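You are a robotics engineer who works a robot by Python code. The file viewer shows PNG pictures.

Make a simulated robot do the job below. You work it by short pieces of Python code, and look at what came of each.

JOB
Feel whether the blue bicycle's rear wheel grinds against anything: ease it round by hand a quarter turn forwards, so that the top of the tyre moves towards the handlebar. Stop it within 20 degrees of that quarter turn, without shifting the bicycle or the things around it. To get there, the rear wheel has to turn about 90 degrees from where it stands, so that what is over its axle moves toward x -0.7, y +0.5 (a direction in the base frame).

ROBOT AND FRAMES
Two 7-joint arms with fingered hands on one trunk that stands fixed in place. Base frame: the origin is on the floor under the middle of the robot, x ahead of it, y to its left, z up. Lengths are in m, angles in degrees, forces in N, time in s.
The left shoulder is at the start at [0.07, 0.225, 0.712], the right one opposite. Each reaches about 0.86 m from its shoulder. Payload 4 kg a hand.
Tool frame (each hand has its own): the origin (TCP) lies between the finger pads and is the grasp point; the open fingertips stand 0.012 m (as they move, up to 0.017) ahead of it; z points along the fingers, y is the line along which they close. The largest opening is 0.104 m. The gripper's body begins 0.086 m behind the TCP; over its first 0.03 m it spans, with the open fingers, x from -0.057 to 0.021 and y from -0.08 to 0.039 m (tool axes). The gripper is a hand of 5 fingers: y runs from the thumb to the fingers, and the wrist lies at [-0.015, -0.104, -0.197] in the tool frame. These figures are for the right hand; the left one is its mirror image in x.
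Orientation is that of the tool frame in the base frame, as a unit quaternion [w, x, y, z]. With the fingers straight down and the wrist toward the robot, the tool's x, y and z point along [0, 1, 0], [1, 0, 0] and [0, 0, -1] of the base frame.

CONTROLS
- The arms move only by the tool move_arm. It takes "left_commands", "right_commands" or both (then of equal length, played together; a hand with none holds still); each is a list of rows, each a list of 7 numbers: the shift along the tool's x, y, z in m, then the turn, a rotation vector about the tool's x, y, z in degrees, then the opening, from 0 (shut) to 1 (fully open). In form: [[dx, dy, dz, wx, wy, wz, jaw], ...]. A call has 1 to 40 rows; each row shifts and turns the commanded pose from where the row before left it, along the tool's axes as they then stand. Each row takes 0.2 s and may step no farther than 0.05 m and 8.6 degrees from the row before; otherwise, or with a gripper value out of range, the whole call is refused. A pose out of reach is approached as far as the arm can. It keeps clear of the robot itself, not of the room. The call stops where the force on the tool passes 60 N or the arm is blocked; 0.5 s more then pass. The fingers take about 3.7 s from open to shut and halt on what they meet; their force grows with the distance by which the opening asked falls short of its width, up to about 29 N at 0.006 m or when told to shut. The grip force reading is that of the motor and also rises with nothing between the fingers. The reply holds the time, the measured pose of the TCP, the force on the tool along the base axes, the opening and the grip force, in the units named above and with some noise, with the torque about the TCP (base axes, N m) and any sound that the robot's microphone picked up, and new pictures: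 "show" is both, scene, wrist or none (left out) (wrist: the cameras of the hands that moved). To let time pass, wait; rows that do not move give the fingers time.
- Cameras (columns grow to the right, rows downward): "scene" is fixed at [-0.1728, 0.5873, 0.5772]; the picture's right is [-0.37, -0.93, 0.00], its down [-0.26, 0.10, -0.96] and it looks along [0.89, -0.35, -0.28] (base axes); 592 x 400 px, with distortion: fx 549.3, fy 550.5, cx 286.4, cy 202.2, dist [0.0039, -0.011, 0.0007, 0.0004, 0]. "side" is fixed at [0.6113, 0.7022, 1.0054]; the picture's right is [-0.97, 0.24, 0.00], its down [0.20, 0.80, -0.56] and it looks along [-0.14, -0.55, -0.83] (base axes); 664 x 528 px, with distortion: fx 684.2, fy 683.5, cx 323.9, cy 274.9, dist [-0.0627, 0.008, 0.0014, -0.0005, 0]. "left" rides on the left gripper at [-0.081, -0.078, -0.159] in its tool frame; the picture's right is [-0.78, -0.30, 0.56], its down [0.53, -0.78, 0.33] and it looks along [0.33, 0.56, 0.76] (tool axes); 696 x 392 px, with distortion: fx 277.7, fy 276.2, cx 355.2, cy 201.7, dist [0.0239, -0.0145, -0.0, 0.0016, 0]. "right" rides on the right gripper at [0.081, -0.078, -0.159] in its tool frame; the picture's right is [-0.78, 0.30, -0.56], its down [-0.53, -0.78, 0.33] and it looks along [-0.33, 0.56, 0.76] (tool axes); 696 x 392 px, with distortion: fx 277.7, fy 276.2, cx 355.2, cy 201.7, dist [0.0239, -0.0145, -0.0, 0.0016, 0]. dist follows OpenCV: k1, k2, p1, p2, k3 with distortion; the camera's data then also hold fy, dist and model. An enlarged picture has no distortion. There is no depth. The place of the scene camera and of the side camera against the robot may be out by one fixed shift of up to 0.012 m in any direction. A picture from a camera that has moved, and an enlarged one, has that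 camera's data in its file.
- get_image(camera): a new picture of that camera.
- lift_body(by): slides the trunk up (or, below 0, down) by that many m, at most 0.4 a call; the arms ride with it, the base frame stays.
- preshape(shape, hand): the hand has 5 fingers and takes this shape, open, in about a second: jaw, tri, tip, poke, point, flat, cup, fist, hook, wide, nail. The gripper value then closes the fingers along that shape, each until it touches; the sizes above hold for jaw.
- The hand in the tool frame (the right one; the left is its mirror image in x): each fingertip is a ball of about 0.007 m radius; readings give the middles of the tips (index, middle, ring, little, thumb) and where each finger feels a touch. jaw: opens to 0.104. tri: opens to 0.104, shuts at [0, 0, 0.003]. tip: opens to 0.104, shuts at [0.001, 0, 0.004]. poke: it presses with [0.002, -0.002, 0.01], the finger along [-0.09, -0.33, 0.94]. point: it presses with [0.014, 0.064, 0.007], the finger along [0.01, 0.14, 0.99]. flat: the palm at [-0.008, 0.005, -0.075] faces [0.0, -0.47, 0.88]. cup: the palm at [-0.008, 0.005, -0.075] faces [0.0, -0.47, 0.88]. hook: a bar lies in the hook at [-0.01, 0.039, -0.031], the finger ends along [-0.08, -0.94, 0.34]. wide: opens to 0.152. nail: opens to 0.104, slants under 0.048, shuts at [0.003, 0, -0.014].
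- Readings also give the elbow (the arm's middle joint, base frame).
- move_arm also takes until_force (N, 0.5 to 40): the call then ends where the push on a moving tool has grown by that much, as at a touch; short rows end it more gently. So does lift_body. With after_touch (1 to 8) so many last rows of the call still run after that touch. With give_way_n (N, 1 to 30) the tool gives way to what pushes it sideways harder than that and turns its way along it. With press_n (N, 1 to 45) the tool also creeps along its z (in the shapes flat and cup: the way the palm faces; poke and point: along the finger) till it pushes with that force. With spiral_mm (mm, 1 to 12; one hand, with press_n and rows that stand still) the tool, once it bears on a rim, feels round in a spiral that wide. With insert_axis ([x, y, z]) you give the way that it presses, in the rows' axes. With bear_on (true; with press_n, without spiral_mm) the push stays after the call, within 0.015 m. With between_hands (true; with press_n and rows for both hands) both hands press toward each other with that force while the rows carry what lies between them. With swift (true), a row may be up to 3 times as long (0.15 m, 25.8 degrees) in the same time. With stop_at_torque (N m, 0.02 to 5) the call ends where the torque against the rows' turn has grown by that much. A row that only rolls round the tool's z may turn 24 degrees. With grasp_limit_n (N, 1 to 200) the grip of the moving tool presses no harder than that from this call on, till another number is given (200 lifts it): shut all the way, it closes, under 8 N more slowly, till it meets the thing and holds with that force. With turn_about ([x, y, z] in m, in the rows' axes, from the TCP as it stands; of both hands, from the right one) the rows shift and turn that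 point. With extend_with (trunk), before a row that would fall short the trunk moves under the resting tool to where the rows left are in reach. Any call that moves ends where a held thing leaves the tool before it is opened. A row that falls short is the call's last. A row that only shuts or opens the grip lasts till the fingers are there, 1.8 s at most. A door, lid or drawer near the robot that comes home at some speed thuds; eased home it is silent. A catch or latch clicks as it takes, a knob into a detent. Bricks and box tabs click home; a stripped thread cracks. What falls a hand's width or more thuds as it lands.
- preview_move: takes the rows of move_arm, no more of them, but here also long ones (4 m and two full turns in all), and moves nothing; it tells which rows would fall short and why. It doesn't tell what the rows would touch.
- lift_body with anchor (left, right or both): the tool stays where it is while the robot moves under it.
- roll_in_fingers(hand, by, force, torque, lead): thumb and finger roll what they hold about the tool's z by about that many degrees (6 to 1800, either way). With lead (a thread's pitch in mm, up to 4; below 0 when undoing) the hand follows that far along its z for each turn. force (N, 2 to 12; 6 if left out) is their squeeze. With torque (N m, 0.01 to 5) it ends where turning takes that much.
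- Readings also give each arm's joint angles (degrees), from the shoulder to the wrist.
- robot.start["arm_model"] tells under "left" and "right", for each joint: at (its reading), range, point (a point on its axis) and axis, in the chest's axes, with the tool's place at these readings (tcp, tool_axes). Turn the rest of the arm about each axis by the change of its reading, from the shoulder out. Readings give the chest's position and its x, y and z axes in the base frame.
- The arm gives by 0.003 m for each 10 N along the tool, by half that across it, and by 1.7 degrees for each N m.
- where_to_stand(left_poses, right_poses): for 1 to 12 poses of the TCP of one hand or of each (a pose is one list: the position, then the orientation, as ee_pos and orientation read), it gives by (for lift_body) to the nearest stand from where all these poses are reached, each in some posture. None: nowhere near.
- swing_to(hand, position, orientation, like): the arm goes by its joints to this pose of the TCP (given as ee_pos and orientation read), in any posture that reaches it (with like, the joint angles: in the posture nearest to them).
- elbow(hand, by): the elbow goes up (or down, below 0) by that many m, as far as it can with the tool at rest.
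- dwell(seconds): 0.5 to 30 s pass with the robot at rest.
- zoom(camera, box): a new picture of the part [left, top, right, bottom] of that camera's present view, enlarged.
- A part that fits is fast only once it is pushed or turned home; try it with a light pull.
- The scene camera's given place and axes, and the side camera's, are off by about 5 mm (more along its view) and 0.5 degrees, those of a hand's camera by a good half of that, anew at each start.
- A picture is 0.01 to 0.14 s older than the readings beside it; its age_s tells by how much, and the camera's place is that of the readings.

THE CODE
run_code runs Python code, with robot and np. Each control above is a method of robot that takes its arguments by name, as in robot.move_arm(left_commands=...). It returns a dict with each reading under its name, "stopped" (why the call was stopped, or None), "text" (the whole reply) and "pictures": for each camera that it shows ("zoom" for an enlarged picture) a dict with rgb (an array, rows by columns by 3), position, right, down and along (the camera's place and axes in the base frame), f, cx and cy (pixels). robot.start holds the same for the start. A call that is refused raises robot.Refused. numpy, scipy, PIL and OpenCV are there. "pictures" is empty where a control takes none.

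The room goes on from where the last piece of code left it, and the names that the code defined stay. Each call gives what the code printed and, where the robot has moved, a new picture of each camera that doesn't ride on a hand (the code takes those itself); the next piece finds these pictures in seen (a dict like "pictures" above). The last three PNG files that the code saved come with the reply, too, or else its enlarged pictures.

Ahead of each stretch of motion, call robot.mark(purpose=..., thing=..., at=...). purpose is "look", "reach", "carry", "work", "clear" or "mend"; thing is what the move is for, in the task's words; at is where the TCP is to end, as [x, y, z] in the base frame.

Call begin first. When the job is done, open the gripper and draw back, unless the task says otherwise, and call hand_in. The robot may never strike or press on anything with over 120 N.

Request:
begin()

```text
The code runs in /workdir/runs/start0.
time_s: 0.0
left_ee_pos: [0.3497, 0.5009, 0.4157]
left_orientation: [0.0, 0.707, 0.707, 0.0]
left_force: [-0.4, -0.2, -0.8]
left_wrist_torque: [0.02, -0.02, 0.01]
left_gripper_width: 0.1037
left_grip_force: 0.0
left_shape: jaw
left_fingertips: [[-0.0063, 0.0583, 0.0034], [0.0115, 0.0589, 0.0039], [0.0284, 0.0591, 0.0], [0.0431, 0.0576, -0.0191], [-0.0001, -0.059, 0.0024]]
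left_joint angles: [-18.0, 32.6, 48.5, 120.3, 54.9, -88.5, -15.9]
left_elbow: [-0.0014, 0.4159, 0.4508]
right_ee_pos: [0.6059, 0.0866, 0.5629]
right_orientation: [-0.001, 0.708, 0.707, 0.0]
right_force: [-0.2, 0.0, -0.1]
right_wrist_torque: [-0.02, -0.01, -0.04]
right_gripper_width: 0.1036
right_grip_force: 0.1
right_shape: jaw
right_fingertips: [[0.0066, 0.058, 0.0024], [-0.0115, 0.0591, 0.0036], [-0.0284, 0.0589, 0.001], [-0.0427, 0.0568, -0.0183], [0.001, -0.0589, 0.0018]]
right_joint angles: [101.2, 2.6, -96.6, 76.9, -113.8, 77.4, -101.5]
right_elbow: [0.3968, -0.2223, 0.7733]
trunk travel left (down, up): [-0.207, 0.733]
chest position: [-0.0004, -0.0005, 0.7115]
chest axes: [[1.0, 0.0002, -0.0001], [-0.0002, 1.0, -0.0002], [0.0001, 0.0002, 1.0]]
at 0 s; pictures: scene, side
```

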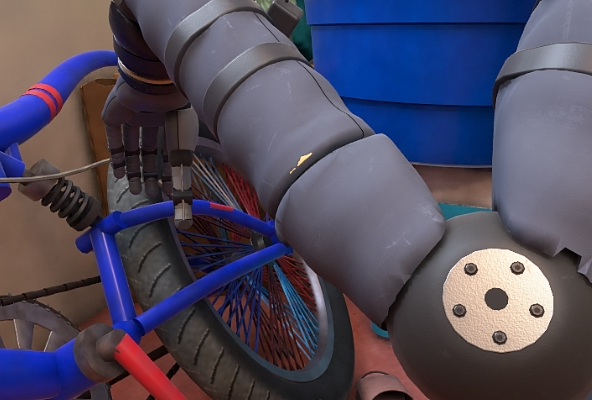

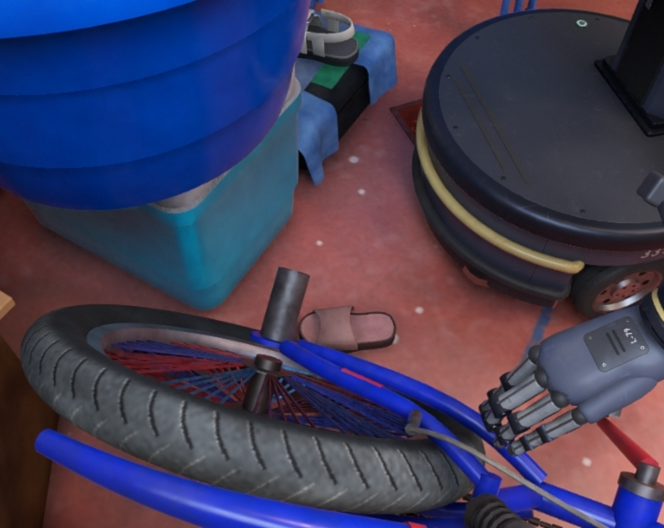

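```python
from PIL import Image
print(robot.start.keys())
print(robot.start['arm_model'])
pics={}
for c in ['scene','side','left','right']:
    r=robot.get_image(camera=c)
    p=r['pictures'][c]; pics[c]=p
    print(c,{k:v for k,v in p.items() if k!='rgb'})
    im=Image.fromarray(p['rgb']); im=im.resize((im.width*2,im.height*2),Image.LANCZOS); im.save(f'{c}0.png')
```

```text
dict_keys(['stopped', 'text', 'time_s', 'left_ee_pos', 'left_orientation', 'left_force', 'left_wrist_torque', 'left_gripper_width', 'left_grip_force', 'left_shape', 'left_fingertips', 'left_joint angles', 'left_elbow', 'right_ee_pos', 'right_orientation', 'right_force', 'right_wrist_torque', 'right_gripper_width', 'right_grip_force', 'right_shape', 'right_fingertips', 'right_joint angles', 'right_elbow', 'trunk travel left (down, up)', 'chest position', 'chest axes', 'pictures', 'arm_model'])
{'left': {'at': [-18.01, 32.55, 48.49, 120.3, 54.91, -88.54, -15.87], 'range': [[-66.0, 170.0], [-23.0, 147.0], [-147.0, 147.0], [2.0, 144.0], [-164.0, 164.0], [-115.0, 115.0], [-172.0, 172.0]], 'point': [[0.0699, 0.1549, 0.0001], [0.0699, 0.2249, 0.0001], [0.0441, 0.2781, -0.0792], [-0.001, 0.4151, -0.2608], [0.0798, 0.4579, -0.2174], [0.2449, 0.5155, -0.0997], [0.278, 0.5155, -0.1436]], 'axis': [[0.0, -1.0, -0.0002], [0.951, 0.0001, -0.3091], [0.2605, -0.5382, 0.8015], [0.602, -0.5585, -0.5707], [-0.7832, -0.2734, -0.5585], [0.2185, -0.9619, 0.1645], [-0.6019, -0.0002, 0.7985]], 'slides': [False, False, False, False, False, False, False], 'tcp': [0.3494, 0.5006, -0.2969], 'tool_axes': [[-0.0001, 1.0, 0.0001], [1.0, 0.0001, 0.0002], [0.0002, 0.0001, -1.0]]}, 'right': {'at': [101.24, 2.57, -96.62, 76.91, -113.84, 77.39, -101.47], 'range': [[-66.0, 170.0], [-23.0, 147.0], [-147.0, 147.0], [2.0, 144.0], [-164.0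, 164.0], [-115.0, 115.0], [-172.0, 172.0]], 'point': [[0.0699, -0.1551, 0.0], [0.0699, -0.2251, 0.0], [0.1669, -0.2296, 0.0193], [0.3946, -0.2201, 0.0623], [0.4418, -0.1306, 0.0608], [0.5022, 0.071, 0.0487], [0.5352, 0.071, 0.0048]], 'axis': [[0.0, -1.0, -0.0002], [0.1951, 0.0002, -0.9808], [0.9798, -0.0449, 0.1949], [-0.1887, 0.115, 0.9753], [0.2865, 0.9564, -0.0574], [-0.7829, 0.1991, -0.5894], [0.6015, 0.0001, -0.7989]], 'slides': [False, False, False, False, False, False, False], 'tcp': [0.6065, 0.086, -0.1485], 'tool_axes': [[0.0002, 1.0, 0.0003], [1.0, -0.0002, -0.0004], [-0.0004, 0.0003, -1.0]]}}
scene {'position': array([-0.1728,  0.5873,  0.5772]), 'right': array([-0.3681, -0.9298,  0.    ]), 'down': array([-0.2611,  0.1034, -0.9598]), 'along': array([ 0.8924, -0.3533, -0.2808]), 'f': 549.3, 'cx': 286.4, 'cy': 202.2, 'fy': 550.5, 'dist': array([ 0.0039, -0.011 ,  0.0007,  0.0004,  0.    ]), 'model': 'radial', 'age_s': 0.111}
side {'position': array([0.6113, 0.7022, 1.0054]), 'right': array([-0.9697,  0.2443,  0.    ]), 'down': array([ 0.202 ,  0.8019, -0.5623]), 'along': array([-0.1374, -0.5452, -0.827 ]), 'f': 684.2, 'cx': 323.9, 'cy': 274.9, 'fy': 683.5, 'dist': array([-0.0627,  0.008 ,  0.0014, -0.0005,  0.    ]), 'model': 'radial', 'age_s': 0.065}
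left {'position': array([0.2711, 0.4189, 0.5736]), 'right': array([-0.2963, -0.7766, -0.556 ]), 'down': array([-0.777 ,  0.5346, -0.3324]), 'along': array([ 0.5553,  0.3336, -0.7618]), 'f': 277.7, 'cx': 355.2, 'cy': 201.7, 'fy': 276.2, 'dist': array([ 0.0239, -0.0145, -0.    ,  0.0016,  0.    ]), 'model': 'radial', 'age_s': 0.049}
right {'position': array([0.5291, 0.1677, 0.7219]), 'right': array([ 0.2972, -0.7756,  0.557 ]), 'down': array([-0.7773, -0.5352, -0.3305]), 'along': array([ 0.5544, -0.3347, -0.7619]), 'f': 277.7, 'cx': 355.2, 'cy': 201.7, 'fy': 276.2, 'dist': array([ 0.0239, -0.0145, -0.    ,  0.0016,  0.    ]), 'model': 'radial', 'age_s': 0.039}
at 0 s; pictures: side0.png, left0.png, right0.png
```

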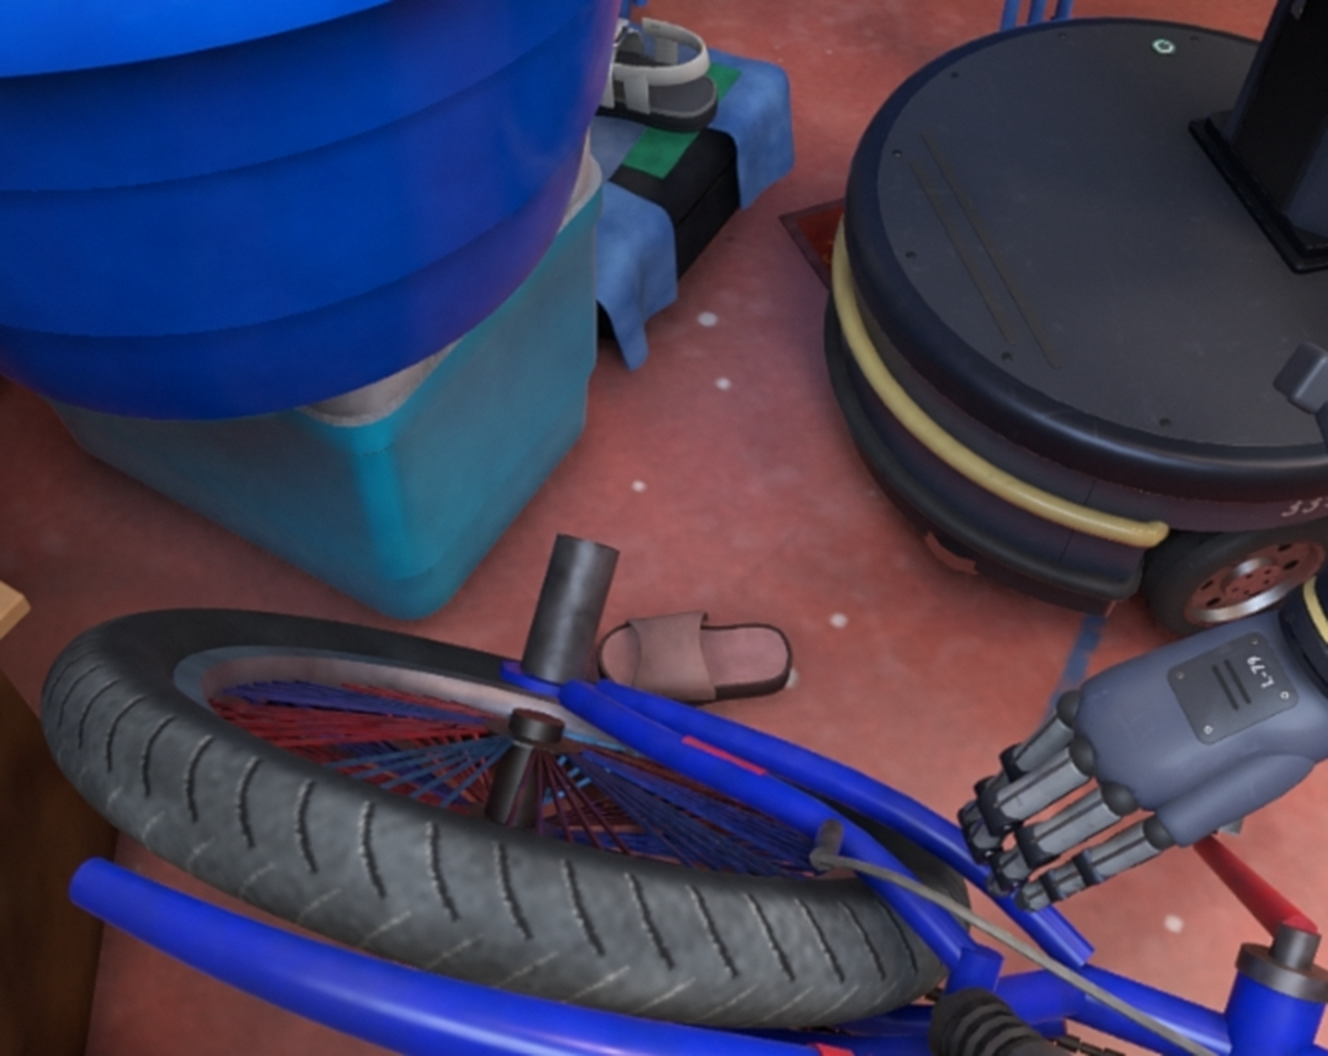

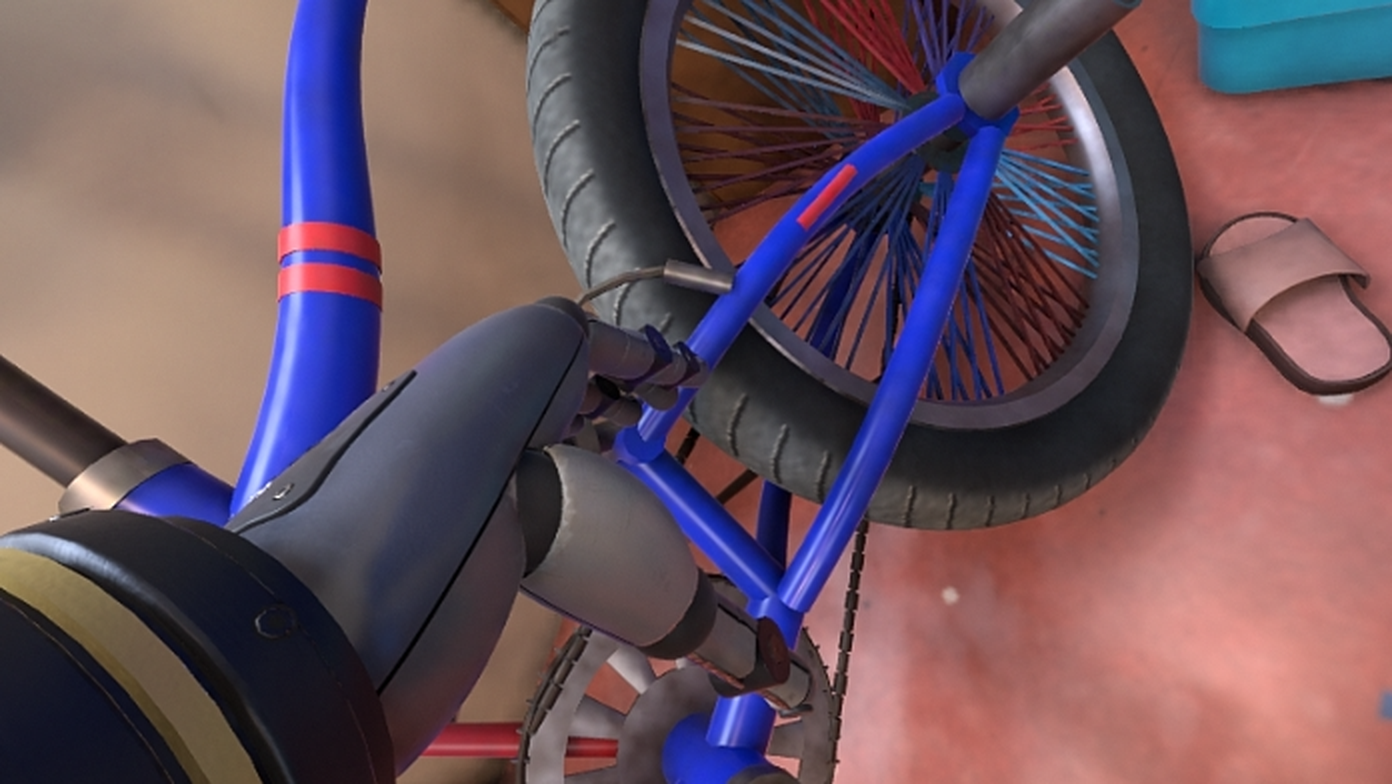

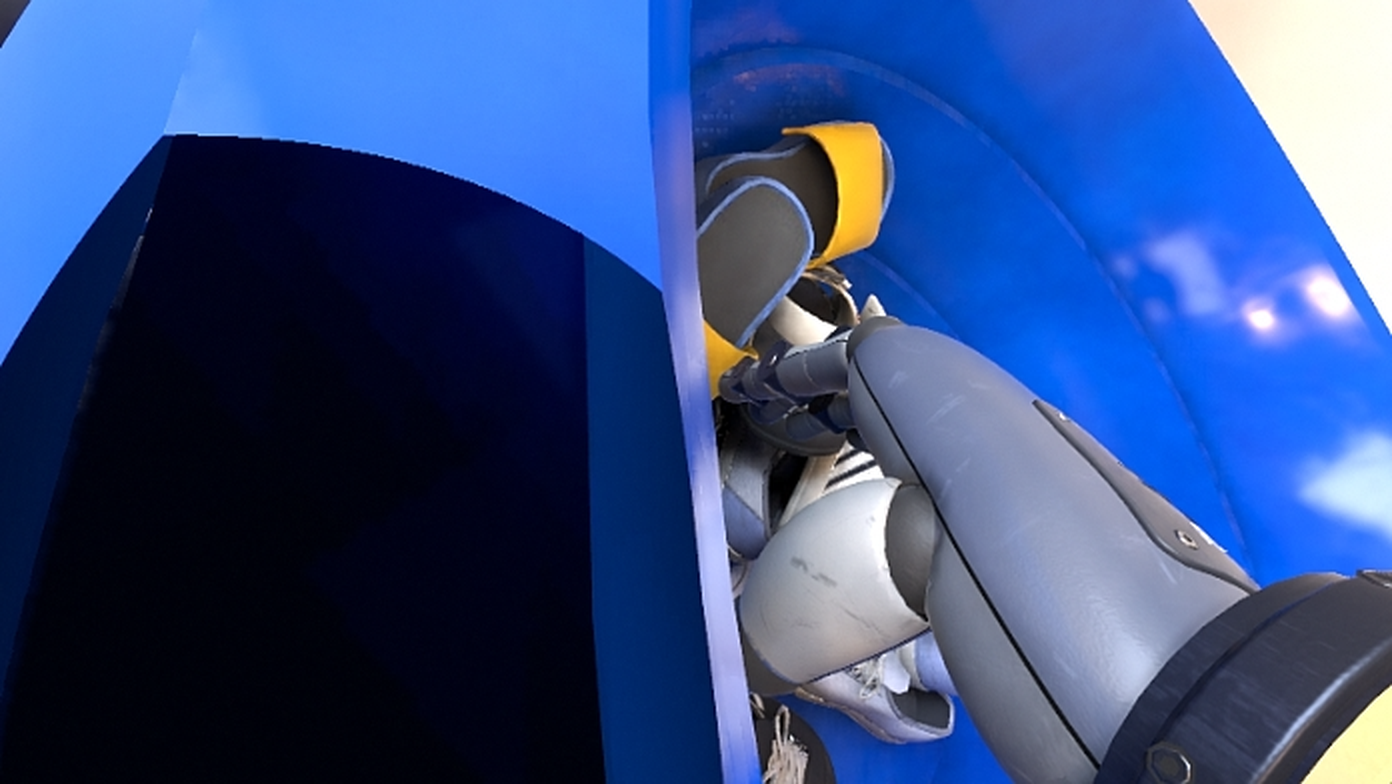

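```python
im=Image.fromarray(pics['scene']['rgb']); im=im.resize((im.width*2,im.height*2),Image.LANCZOS); im.save('scene0.png')
z1=robot.zoom(camera='scene',box=[60,110,380,400])['pictures']['zoom']
print({k:v for k,v in z1.items() if k!='rgb'}, z1['rgb'].shape)
Image.fromarray(z1['rgb']).save('z1.png')
z2=robot.zoom(camera='left',box=[240,0,620,290])['pictures']['zoom']
print({k:v for k,v in z2.items() if k!='rgb'}, z2['rgb'].shape)
Image.fromarray(z2['rgb']).save('z2.png')
```

```text
{'position': array([-0.1728,  0.5873,  0.5772]), 'right': array([-0.3681, -0.9298,  0.    ]), 'down': array([-0.2611,  0.1034, -0.9598]), 'along': array([ 0.8924, -0.3533, -0.2808]), 'f': 757.4, 'cx': 387.6, 'cy': 127.0, 'age_s': 0.111} (399, 592, 3)
{'position': array([0.2711, 0.4189, 0.5736]), 'right': array([-0.2963, -0.7766, -0.556 ]), 'down': array([-0.777 ,  0.5346, -0.3324]), 'along': array([ 0.5553,  0.3336, -0.7618]), 'f': 373.4, 'cx': 249.0, 'cy': 270.5, 'age_s': 0.049} (390, 696, 3)
at 0 s; pictures: scene0.png, z1.png, z2.png
```

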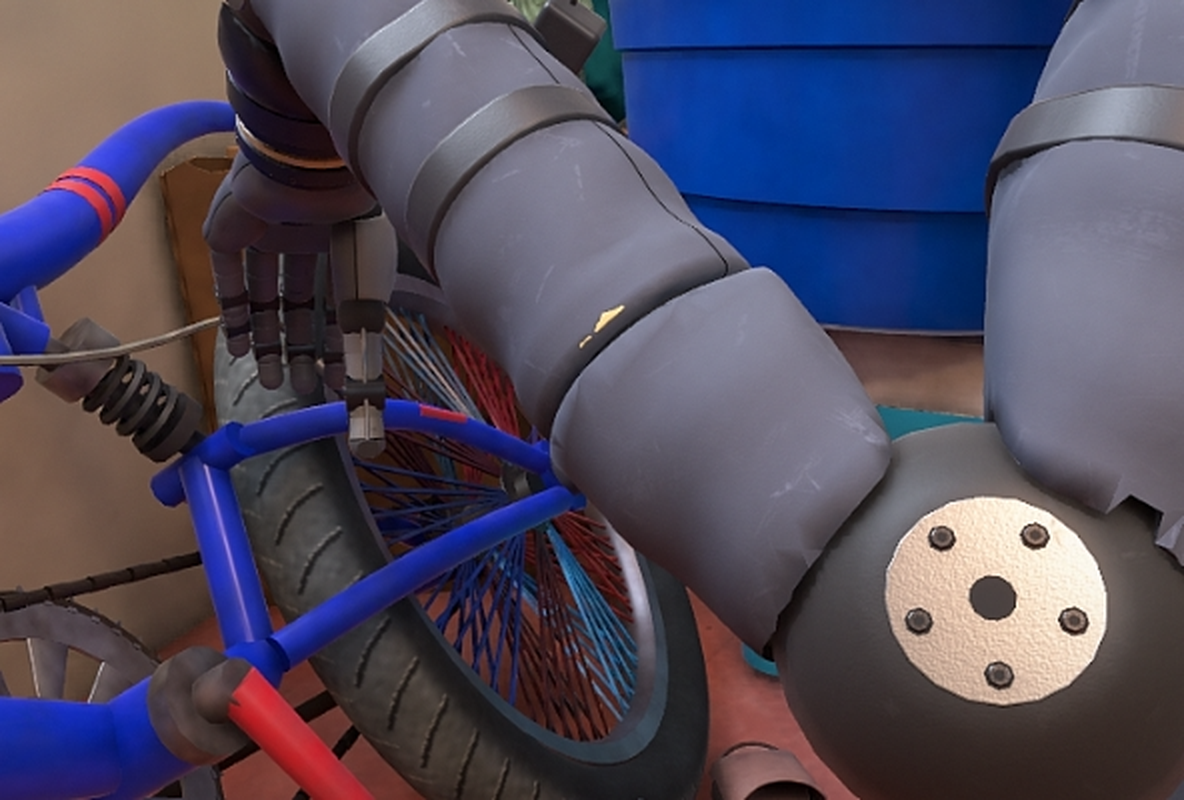

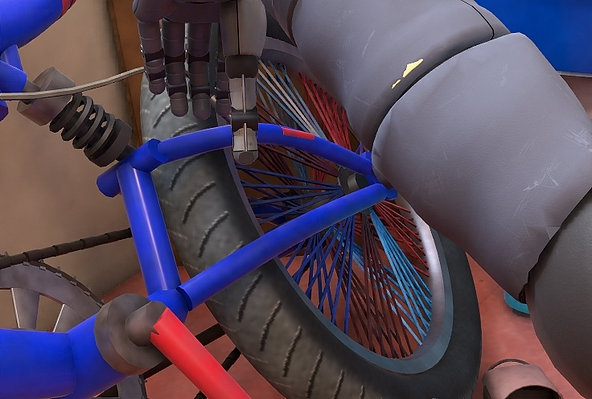

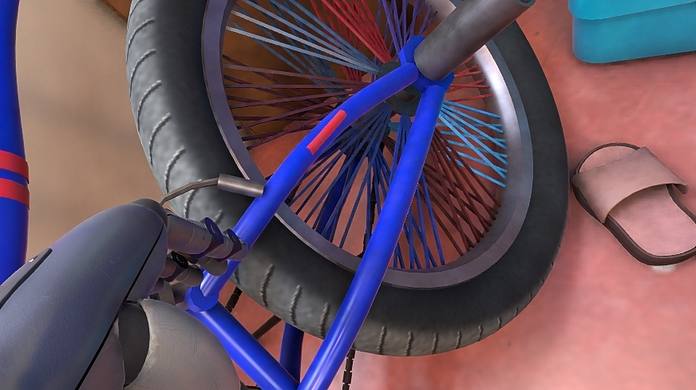

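```python
import cv2
from scipy.optimize import least_squares
from scipy.spatial.transform import Rotation as Rot
def KD(p):
    K=np.array([[p['f'],0,p['cx']],[0,p.get('fy',p['f']),p['cy']],[0,0,1.]]); D=np.array(p.get('dist',np.zeros(5)),float)
    return K,D
def RM(p): return np.array([p['right'],p['down'],p['along']],float)
def ray(p,uv):
    K,D=KD(p)
    n=cv2.undistortPoints(np.array(uv,float).reshape(-1,1,2),K,D).reshape(-1,2)
    d=np.c_[n,np.ones(len(n))]@RM(p)
    return d/np.linalg.norm(d,axis=1,keepdims=True)
def proj(p,X):
    K,D=KD(p); X=np.array(X,float).reshape(-1,3)
    c=(X-p['position'])@RM(p).T
    uv=cv2.projectPoints(c,np.zeros(3),np.zeros(3),K,D)[0].reshape(-1,2)
    bad=(c[:,2]<0.02)|(np.hypot(c[:,0],c[:,1])/np.maximum(c[:,2],1e-6)>1.7)
    uv[bad]=np.nan
    return uv
def tri(obs):
    A=np.zeros((3,3));b=np.zeros(3);L=[]
    for p,uv in obs:
        d=ray(p,uv)[0];M=np.eye(3)-np.outer(d,d);A+=M;b+=M@p['position'];L.append((M,p['position']))
    X=np.linalg.solve(A,b)
    return X,[round(float(np.linalg.norm(M@(X-o))),4) for M,o in L]
def h(u,v): return ((u-0.5)/2,(v-0.5)/2)
S,Sc,Lf=pics['side'],pics['scene'],pics['left']
print('stripe a',tri([(S,h(686,740)),(Lf,h(850,168)),(Sc,h(467,418))]))
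print('stripe b',tri([(S,h(765,770)),(Lf,h(803,224)),(Sc,h(421,411))]))
print('peg base',tri([(S,h(555,675)),(Lf,h(985,98))]))
print('stay top',tri([(S,h(975,965)),(Lf,h(638,445)),(Sc,h(215,448))]))
print('chainstay front',tri([(S,h(1080,960)),(Lf,h(785,610)),(Sc,h(265,658))]))
print('brake top',tri([(S,h(824,858)),(Lf,h(668,270))]))
print('brake base',tri([(S,h(832,828)),(Lf,h(732,284))]))
print('red ring',tri([(S,h(835,1075)),(Lf,h(328,240)),(Sc,h(95,195))]))
for nm,box in [('a',[0,280,260,528]),('b',[200,280,460,528]),('c',[400,300,664,528])]:
    z=robot.zoom(camera='side',box=box)['pictures']['zoom']; pics['side'+nm]=z
    im=Image.fromarray(z['rgb']); im=im.resize((im.width*2,im.height*2),Image.LANCZOS); im.save(f's{nm}.png')
```

```text
stripe a (array([0.51121749, 0.39404497, 0.35605077]), [0.0028, 0.0051, 0.0049])
stripe b (array([0.4804583 , 0.42980891, 0.37440581]), [0.0017, 0.0052, 0.0046])
peg base (array([0.5670892 , 0.2975717 , 0.27392631]), [0.0021, 0.0021])
stay top (array([0.41899415, 0.55357356, 0.38413352]), [0.0013, 0.0074, 0.0081])
chainstay front (array([0.33816397, 0.54508125, 0.30087522]), [0.0015, 0.0043, 0.0052])
brake top (array([0.47500382, 0.49072507, 0.40286467]), [0.0015, 0.0015])
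brake base (array([0.46169941, 0.47038162, 0.38272101]), [0.0011, 0.0011])
red ring (array([0.52162252, 0.60459641, 0.50857952]), [0.0029, 0.0087, 0.0077])
at 0 s; pictures: sa.png, sb.png, sc.png
```

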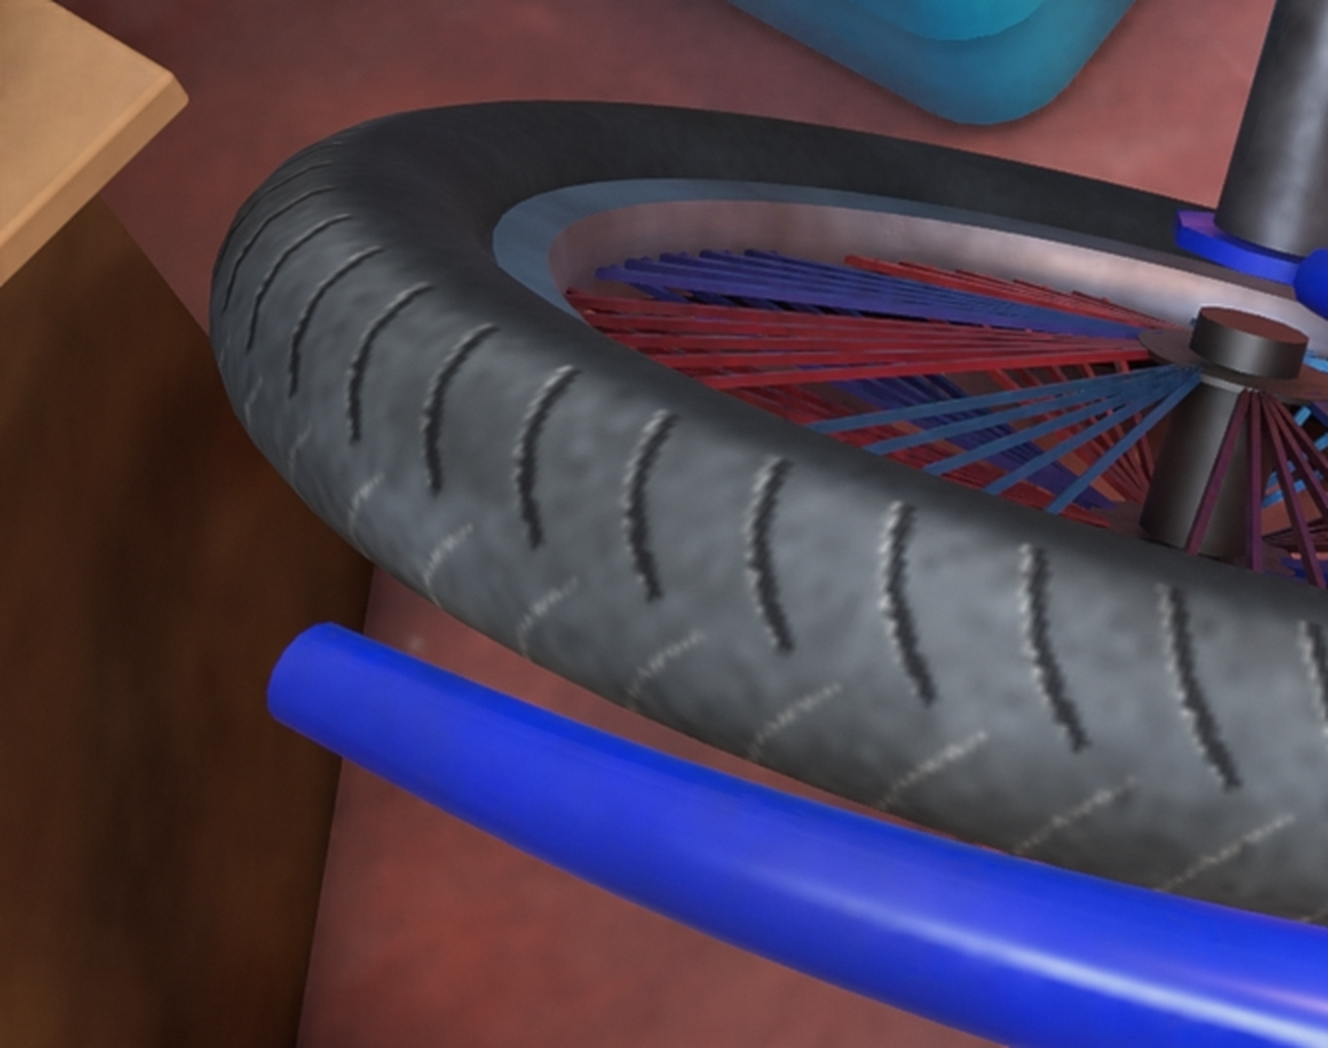

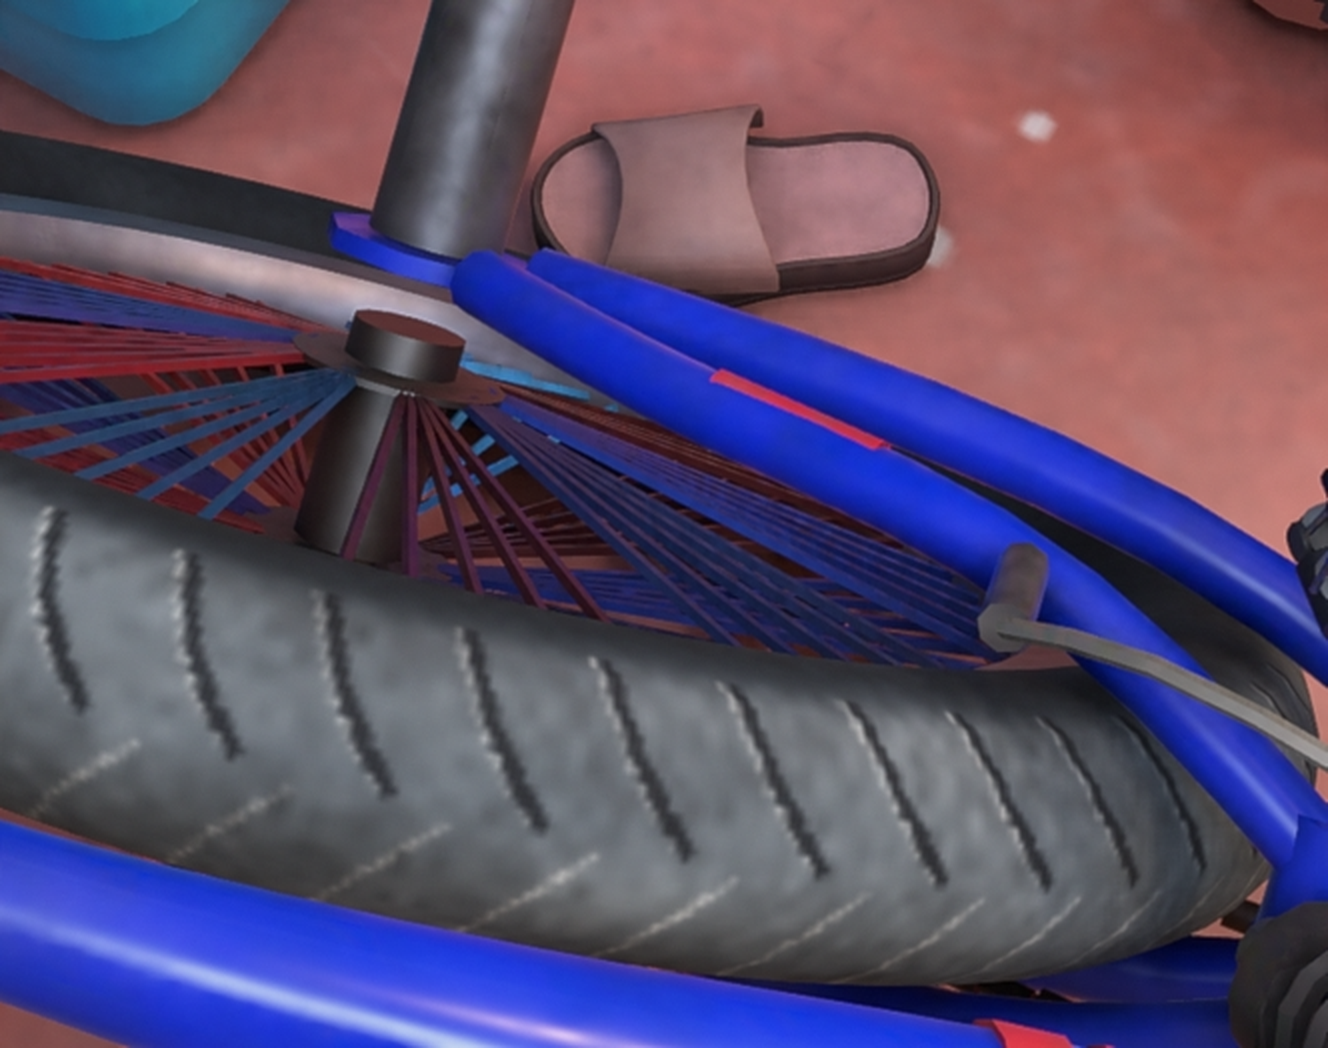

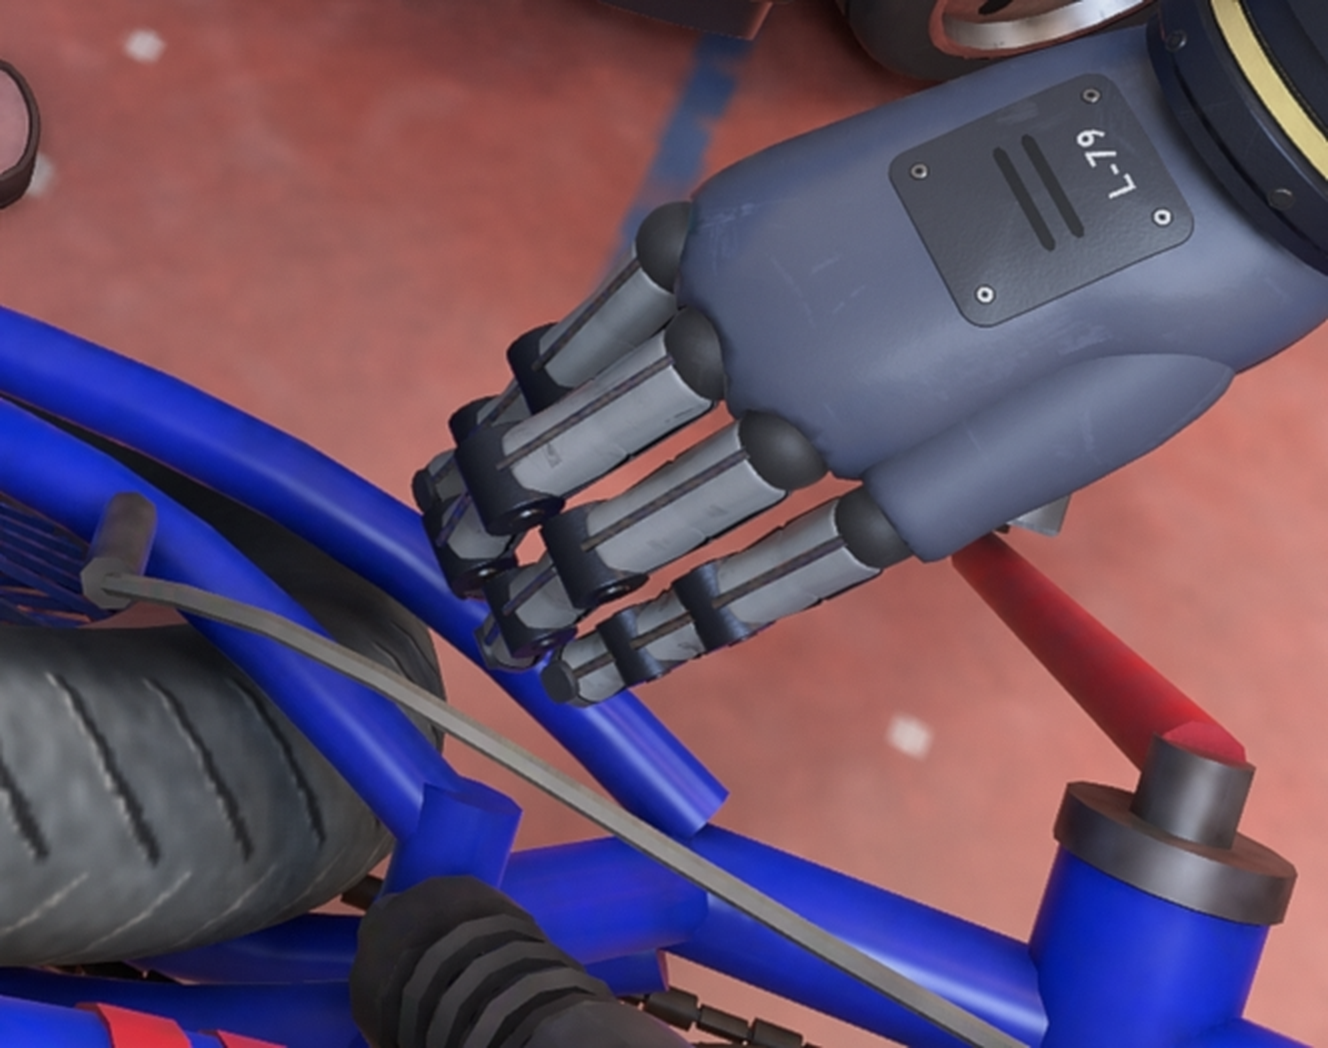

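```python
sil={'left':[(535,10),(527,70),(532,140),(550,220),(578,285),(720,450),(780,487),(880,522),(950,530),(1020,520),(1090,488),(1150,425),(1182,350),(1192,270),(1186,190),(1162,115),(1125,48)],
'side':[(42,705),(60,655),(110,620),(190,609),(300,618),(400,638),(490,660),(60,765),(110,825),(200,880),(300,930),(400,965),(700,1020),(800,1028),(880,1015),(935,985),(968,910)],
'scene':[(215,380),(260,575),(320,680),(370,745),(425,798),(708,700),(700,630),(700,780)]}
rim={'left':[(648,10),(640,60),(641,120),(655,180),(800,368),(850,400),(920,425),(980,428),(1040,412),(1090,370),(1125,310),(1138,250),(1135,190),(1118,130),(1095,80)],
'scene':[(345,460),(365,520),(430,630),(480,690),(540,745),(590,765),(630,758),(660,720),(668,660),(655,590)],
'side':[(175,675),(200,653),(260,646),(340,654),(420,670),(490,688)]}
def frame(az,el):
    n=np.array([np.cos(el)*np.cos(az),np.cos(el)*np.sin(az),np.sin(el)])  # toward robot side
    u=np.array([0,0,1.])-n[2]*n;u/=np.linalg.norm(u)
    f=np.cross(n,u)
    return n,u,f
th=np.linspace(0,2*np.pi,1441)
def res(x):
    C=x[:3];n,u,f=frame(x[3],x[4]);R,r,Rr,w=x[5:9]
    off={'left':np.zeros(3),'side':x[9:12],'scene':x[12:15]}
    out=[]
    ring=np.outer(np.cos(th),u)+np.outer(np.sin(th),f)
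    for c in sil:
        p=pics[c];o=p['position']+off[c]
        for pts,P,rr in ((sil[c],C+R*ring,r),(rim[c],C+w*n+Rr*ring,0)):
            d=ray(p,[h(*q) for q in pts]);V=P-o
            dist=np.sqrt(np.maximum((V**2).sum(1)[None]-(d@V.T)**2,0)).min(1)
            if rr==0:
                t=((C+w*n-o)@n)/(d@n);Q=o+t[:,None]*d-(C+w*n)
                dist=dist*np.sign(np.linalg.norm(Q,axis=1)-Rr)
            out+=list(dist-rr)
    return np.r_[out,x[9:15]*0.15]
x0=np.r_[0.61,0.36,0.25,np.radians(235),0.35,0.24,0.04,0.2,0.02,np.zeros(6)]
s=least_squares(res,x0,loss='soft_l1',f_scale=0.002);x=s.x
print(x.round(4),np.degrees(x[3:5]),np.abs(s.fun).max(),s.fun.std())
C=x[:3];n,u,f=frame(x[3],x[4]);Rm,rt,Rr,wr=x[5:9];print(n,u,f)
off={'left':np.zeros(3),'side':x[9:12],'scene':x[12:15]}
def cor(p,c):
    q=dict(p);q['position']=p['position']+off[c];return q
def W(a,r,s=0): # a deg from top, + forward
    a=np.radians(a);return C+r*(np.cos(a)*u+np.sin(a)*f)+s*n
def toW(X):
    d=np.array(X)-C;return np.round([np.degrees(np.arctan2(d@f,d@u)),np.hypot(d@f,d@u),d@n],3)
def over(p,name,extra=[]):
    im=cv2.resize(p['rgb'],None,fx=2,fy=2,interpolation=cv2.INTER_CUBIC).copy()
    for r_,s_,col in ((Rm+rt,0,(255,255,0)),(Rm,rt,(0,255,0)),(Rr,wr,(255,0,255))):
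        for a in range(-180,180,2):
            q=proj(p,W(a,r_,s_))[0]*2+0.5
            if np.isnan(q[0]):continue
            cv2.circle(im,(int(q[0]),int(q[1])),1,col,-1)
            if a%30==0 and s_==rt: cv2.putText(im,str(a),(int(q[0]),int(q[1])),0,0.6,(255,255,255),2)
    for X in extra:
        q=proj(p,X)[0]*2+.5
        if not np.isnan(q[0]): cv2.circle(im,(int(q[0]),int(q[1])),4,(255,128,0),-1)
    Image.fromarray(im).save(name)
def Rq(q): return Rot.from_quat([q[1],q[2],q[3],q[0]]).as_matrix()
st=robot.start
tips=np.array(st['left_ee_pos'])+np.array(st['left_fingertips'])@Rq(st['left_orientation']).T
for c in sil: over(cor(pics[c],c),f'o_{c}.png',tips)
```

```text
[ 6.0090e-01  3.4200e-01  2.3740e-01  4.1103e+00  6.0470e-01  2.3860e-01
  3.4000e-02  2.0950e-01  1.8300e-02 -1.9000e-03 -4.3000e-03 -7.2000e-03
 -8.0000e-04 -1.5000e-03 -1.4100e-02] [235.50184225  34.64581058] 0.0045457018516855035 0.0014210756221618394
[-0.46595047 -0.67800884  0.5685017 ] [0.32198784 0.46852749 0.82268209] [-0.8241444   0.56637974  0.        ]
at 0 s; pictures: o_left.png, o_side.png, o_scene.png
```

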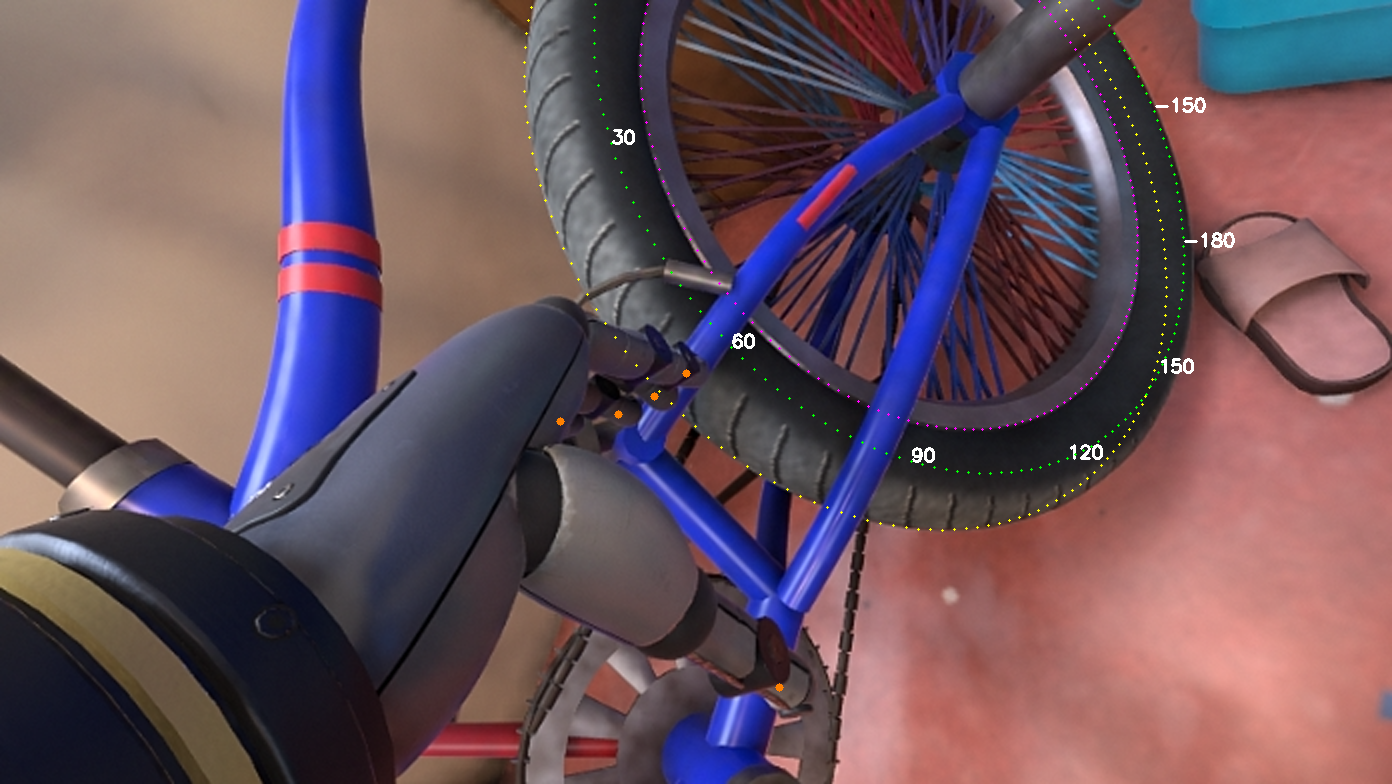

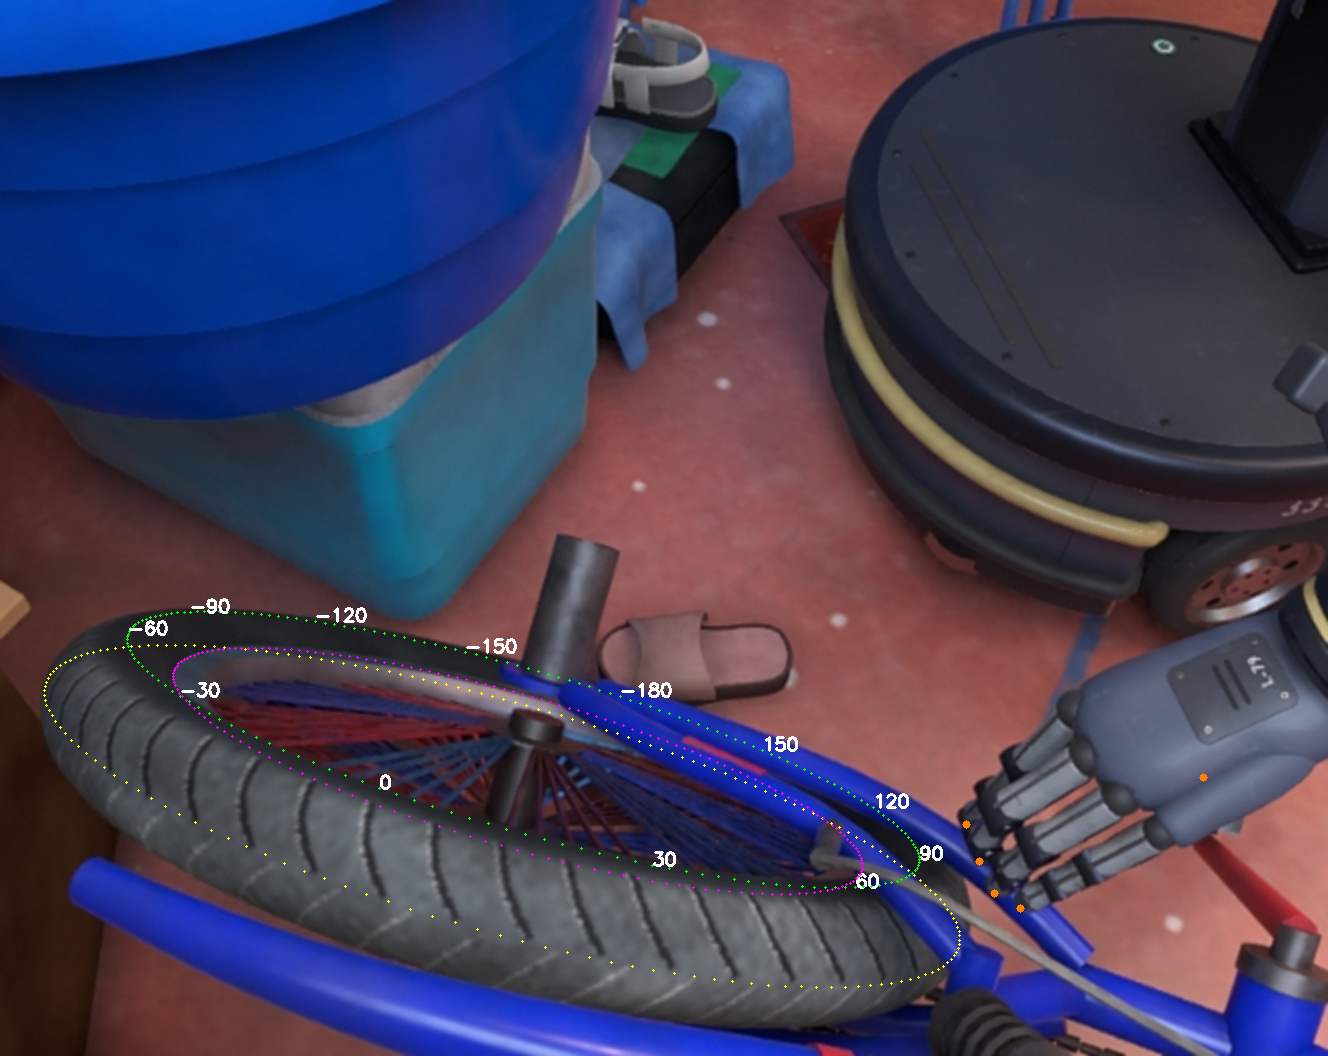

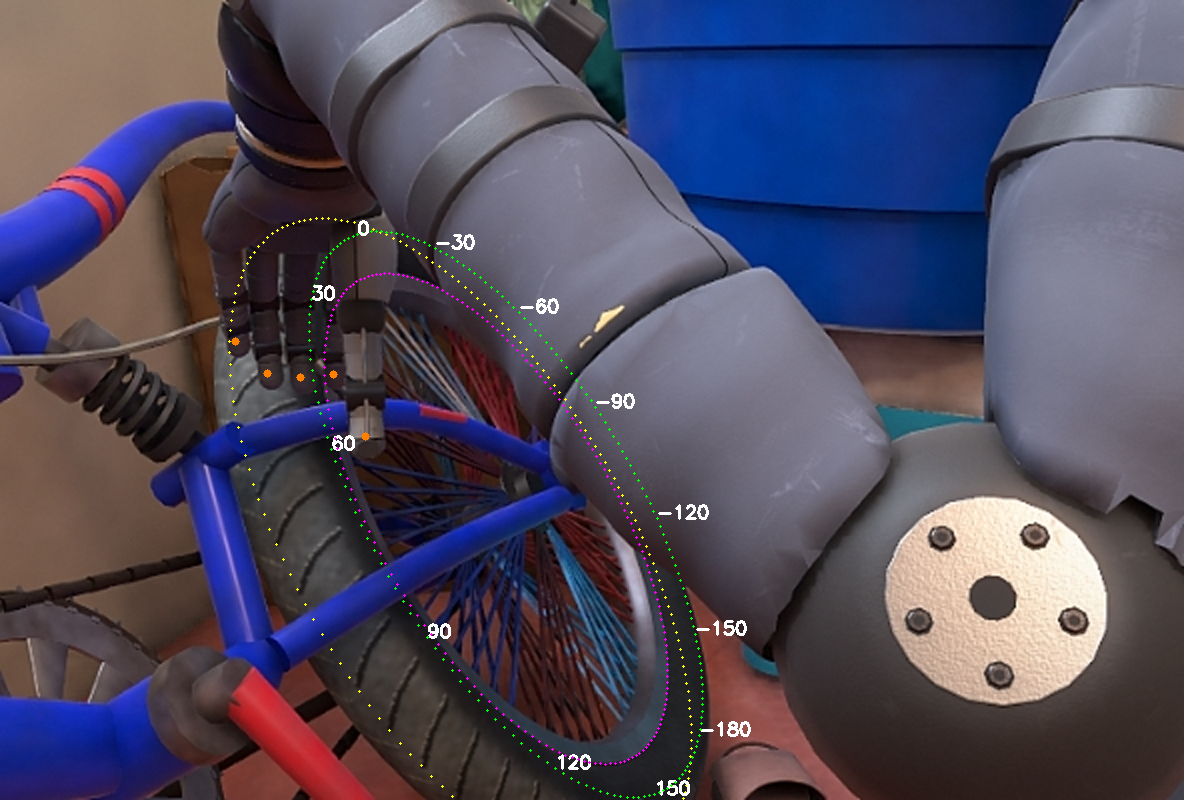

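```python
Sx,Scx=cor(S,'side'),cor(Sc,'scene')
rings=[([(0,75),(100,66),(200,50),(300,27),(385,0)],[]),
([(0,192),(100,190),(200,180),(300,158),(400,125),(500,75),(570,20)],[(614,48),(700,46),(800,45),(900,44),(1040,44)]),
([(30,328),(100,334),(200,333),(300,315),(400,278),(480,232),(540,175)],[(690,197),(800,205),(900,210),(980,212)]),
([(60,402),(130,416),(200,418),(300,407),(400,370),(480,315),(550,240)],[(830,327),(900,332),(980,334)])]
def rest(x):
    out=[]
    for i,(a,b) in enumerate(rings[1:]):
        z,r=x[2+2*i:4+2*i]
        P=np.c_[x[0]+r*np.cos(th),x[1]+r*np.sin(th),z+0*th]
        for p,pts in ((Sx,a),(Scx,b)):
            d=ray(p,[h(*q) for q in pts]);V=P-p['position']
            near=((P[:,:2]-x[:2])@(p['position'][:2]-x[:2]))>-0.02
            V=V[near]
            out+=list(np.sqrt(np.maximum((V**2).sum(1)[None]-(d@V.T)**2,0)).min(1))
    return out
s=least_squares(rest,[0.7,-0.05,0.58,0.25,0.48,0.23,0.38,0.22]);tub=s.x;print(tub.round(3),np.abs(s.fun).max())
for z in (0.62,0.66,0.68,0.7,0.72):
    d=ray(Sx,[h(*q) for q in rings[0][0]]);t=(z-Sx['position'][2])/d[:,2];P=Sx['position']+t[:,None]*d
    print(z,np.linalg.norm(P[:,:2]-tub[:2],axis=1).round(3))
def onplane(p,uv,s_=0):
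    d=ray(p,uv)[0];t=((C+s_*n-p['position'])@n)/(d@n);return p['position']+t*d
print('fender side')
fend=[]
for q in [(88,880),(200,935),(300,975),(450,1015),(600,1045)]:
    X=onplane(Sx,h(*q));print(X.round(3),toW(X));fend.append(X)
print('fender left')
for q in [(333,5),(322,100),(328,240),(325,350),(280,480)]:
    X=onplane(Lf,h(*q));print(X.round(3),toW(X))
print('fender scene')
for q in [(230,118),(180,122),(130,155),(88,200),(20,255)]:
    X=onplane(Scx,h(*q));print(X.round(3),toW(X))
for nm,o in dict(braketop=[(Sx,h(824,858)),(Lf,h(668,270))],brakebase=[(Sx,h(832,828)),(Lf,h(732,284))],stripea=[(Sx,h(686,740)),(Lf,h(850,168)),(Scx,h(467,418))],stripeb=[(Sx,h(765,770)),(Lf,h(803,224)),(Scx,h(421,411))],peg=[(Sx,h(555,675)),(Lf,h(985,98))],pegend=[(Sx,h(588,545)),(Lf,h(1115,-15))],staytop=[(Sx,h(975,965)),(Lf,h(638,445)),(Scx,h(225,445))],ring=[(Lf,h(328,240)),(Scx,h(100,190))]).items():
    X,e=tri(o);print(nm,X.round(3),toW(X),e)
z=robot.zoom(camera='scene',box=[60,0,340,190])['pictures']['zoom'];Image.fromarray(cv2.resize(z['rgb'],None,fx=2,fy=2,interpolation=cv2.INTER_CUBIC)).save('z1.png')
```

```text
[ 0.692 -0.078  0.59   0.264  0.473  0.238  0.377  0.215] 0.0033499646628509026
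0.62 [0.216 0.211 0.21  0.213 0.218]
0.66 [0.27  0.269 0.27  0.272 0.274]
0.68 [0.298 0.299 0.3   0.302 0.302]
0.7 [0.327 0.329 0.33  0.331 0.331]
0.72 [0.356 0.359 0.361 0.361 0.36 ]
fender side
[0.761 0.481 0.534] [-8.362  0.364  0.   ]
[0.721 0.513 0.54 ] [-0.36   0.368 -0.   ]
[0.689 0.535 0.54 ] [5.667 0.37  0.   ]
[0.643 0.557 0.528] [13.794  0.364  0.   ]
[0.595 0.574 0.51 ] [22.323  0.358 -0.   ]
fender left
[0.648 0.556 0.531] [12.917  0.366  0.   ]
[0.599 0.58  0.52 ] [21.621  0.37   0.   ]
[0.534 0.607 0.499] [32.959  0.378 -0.   ]
[0.485 0.629 0.485] [40.568  0.396 -0.   ]
[0.435 0.662 0.482] [46.901  0.436 -0.   ]
fender scene
[0.721 0.511 0.538] [-0.469  0.365  0.   ]
[0.664 0.55  0.537] [10.236  0.37   0.   ]
[0.592 0.585 0.519] [22.951  0.372  0.   ]
[0.529 0.61  0.498] [33.7    0.381  0.   ]
[0.457 0.643 0.478] [44.676  0.412 -0.   ]
braketop [0.475 0.49  0.404] [48.65   0.25   0.053] [0.0008, 0.0008]
brakebase [0.461 0.47  0.383] [54.209  0.231  0.061] [0.0005, 0.0005]
stripea [0.512 0.392 0.348] [50.023  0.133  0.07 ] [0.001, 0.0014, 0.001]
stripeb [0.481 0.428 0.366] [53.956  0.183  0.071] [0.0024, 0.001, 0.0028]
peg [0.566 0.298 0.275] [9.9459e+01 4.0000e-03 6.8000e-02] [0.0021, 0.0021]
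pegend [0.531 0.241 0.319] [1.70392e+02 3.00000e-03 1.47000e-01] [0.0029, 0.0029]
staytop [0.418 0.55  0.377] [6.0245e+01 3.1000e-01 2.3000e-02] [0.0025, 0.001, 0.0031]
ring [0.527 0.603 0.502] [3.3467e+01 3.7900e-01 8.0000e-03] [0.0017, 0.0017]
at 0 s; pictures: z1.png
```

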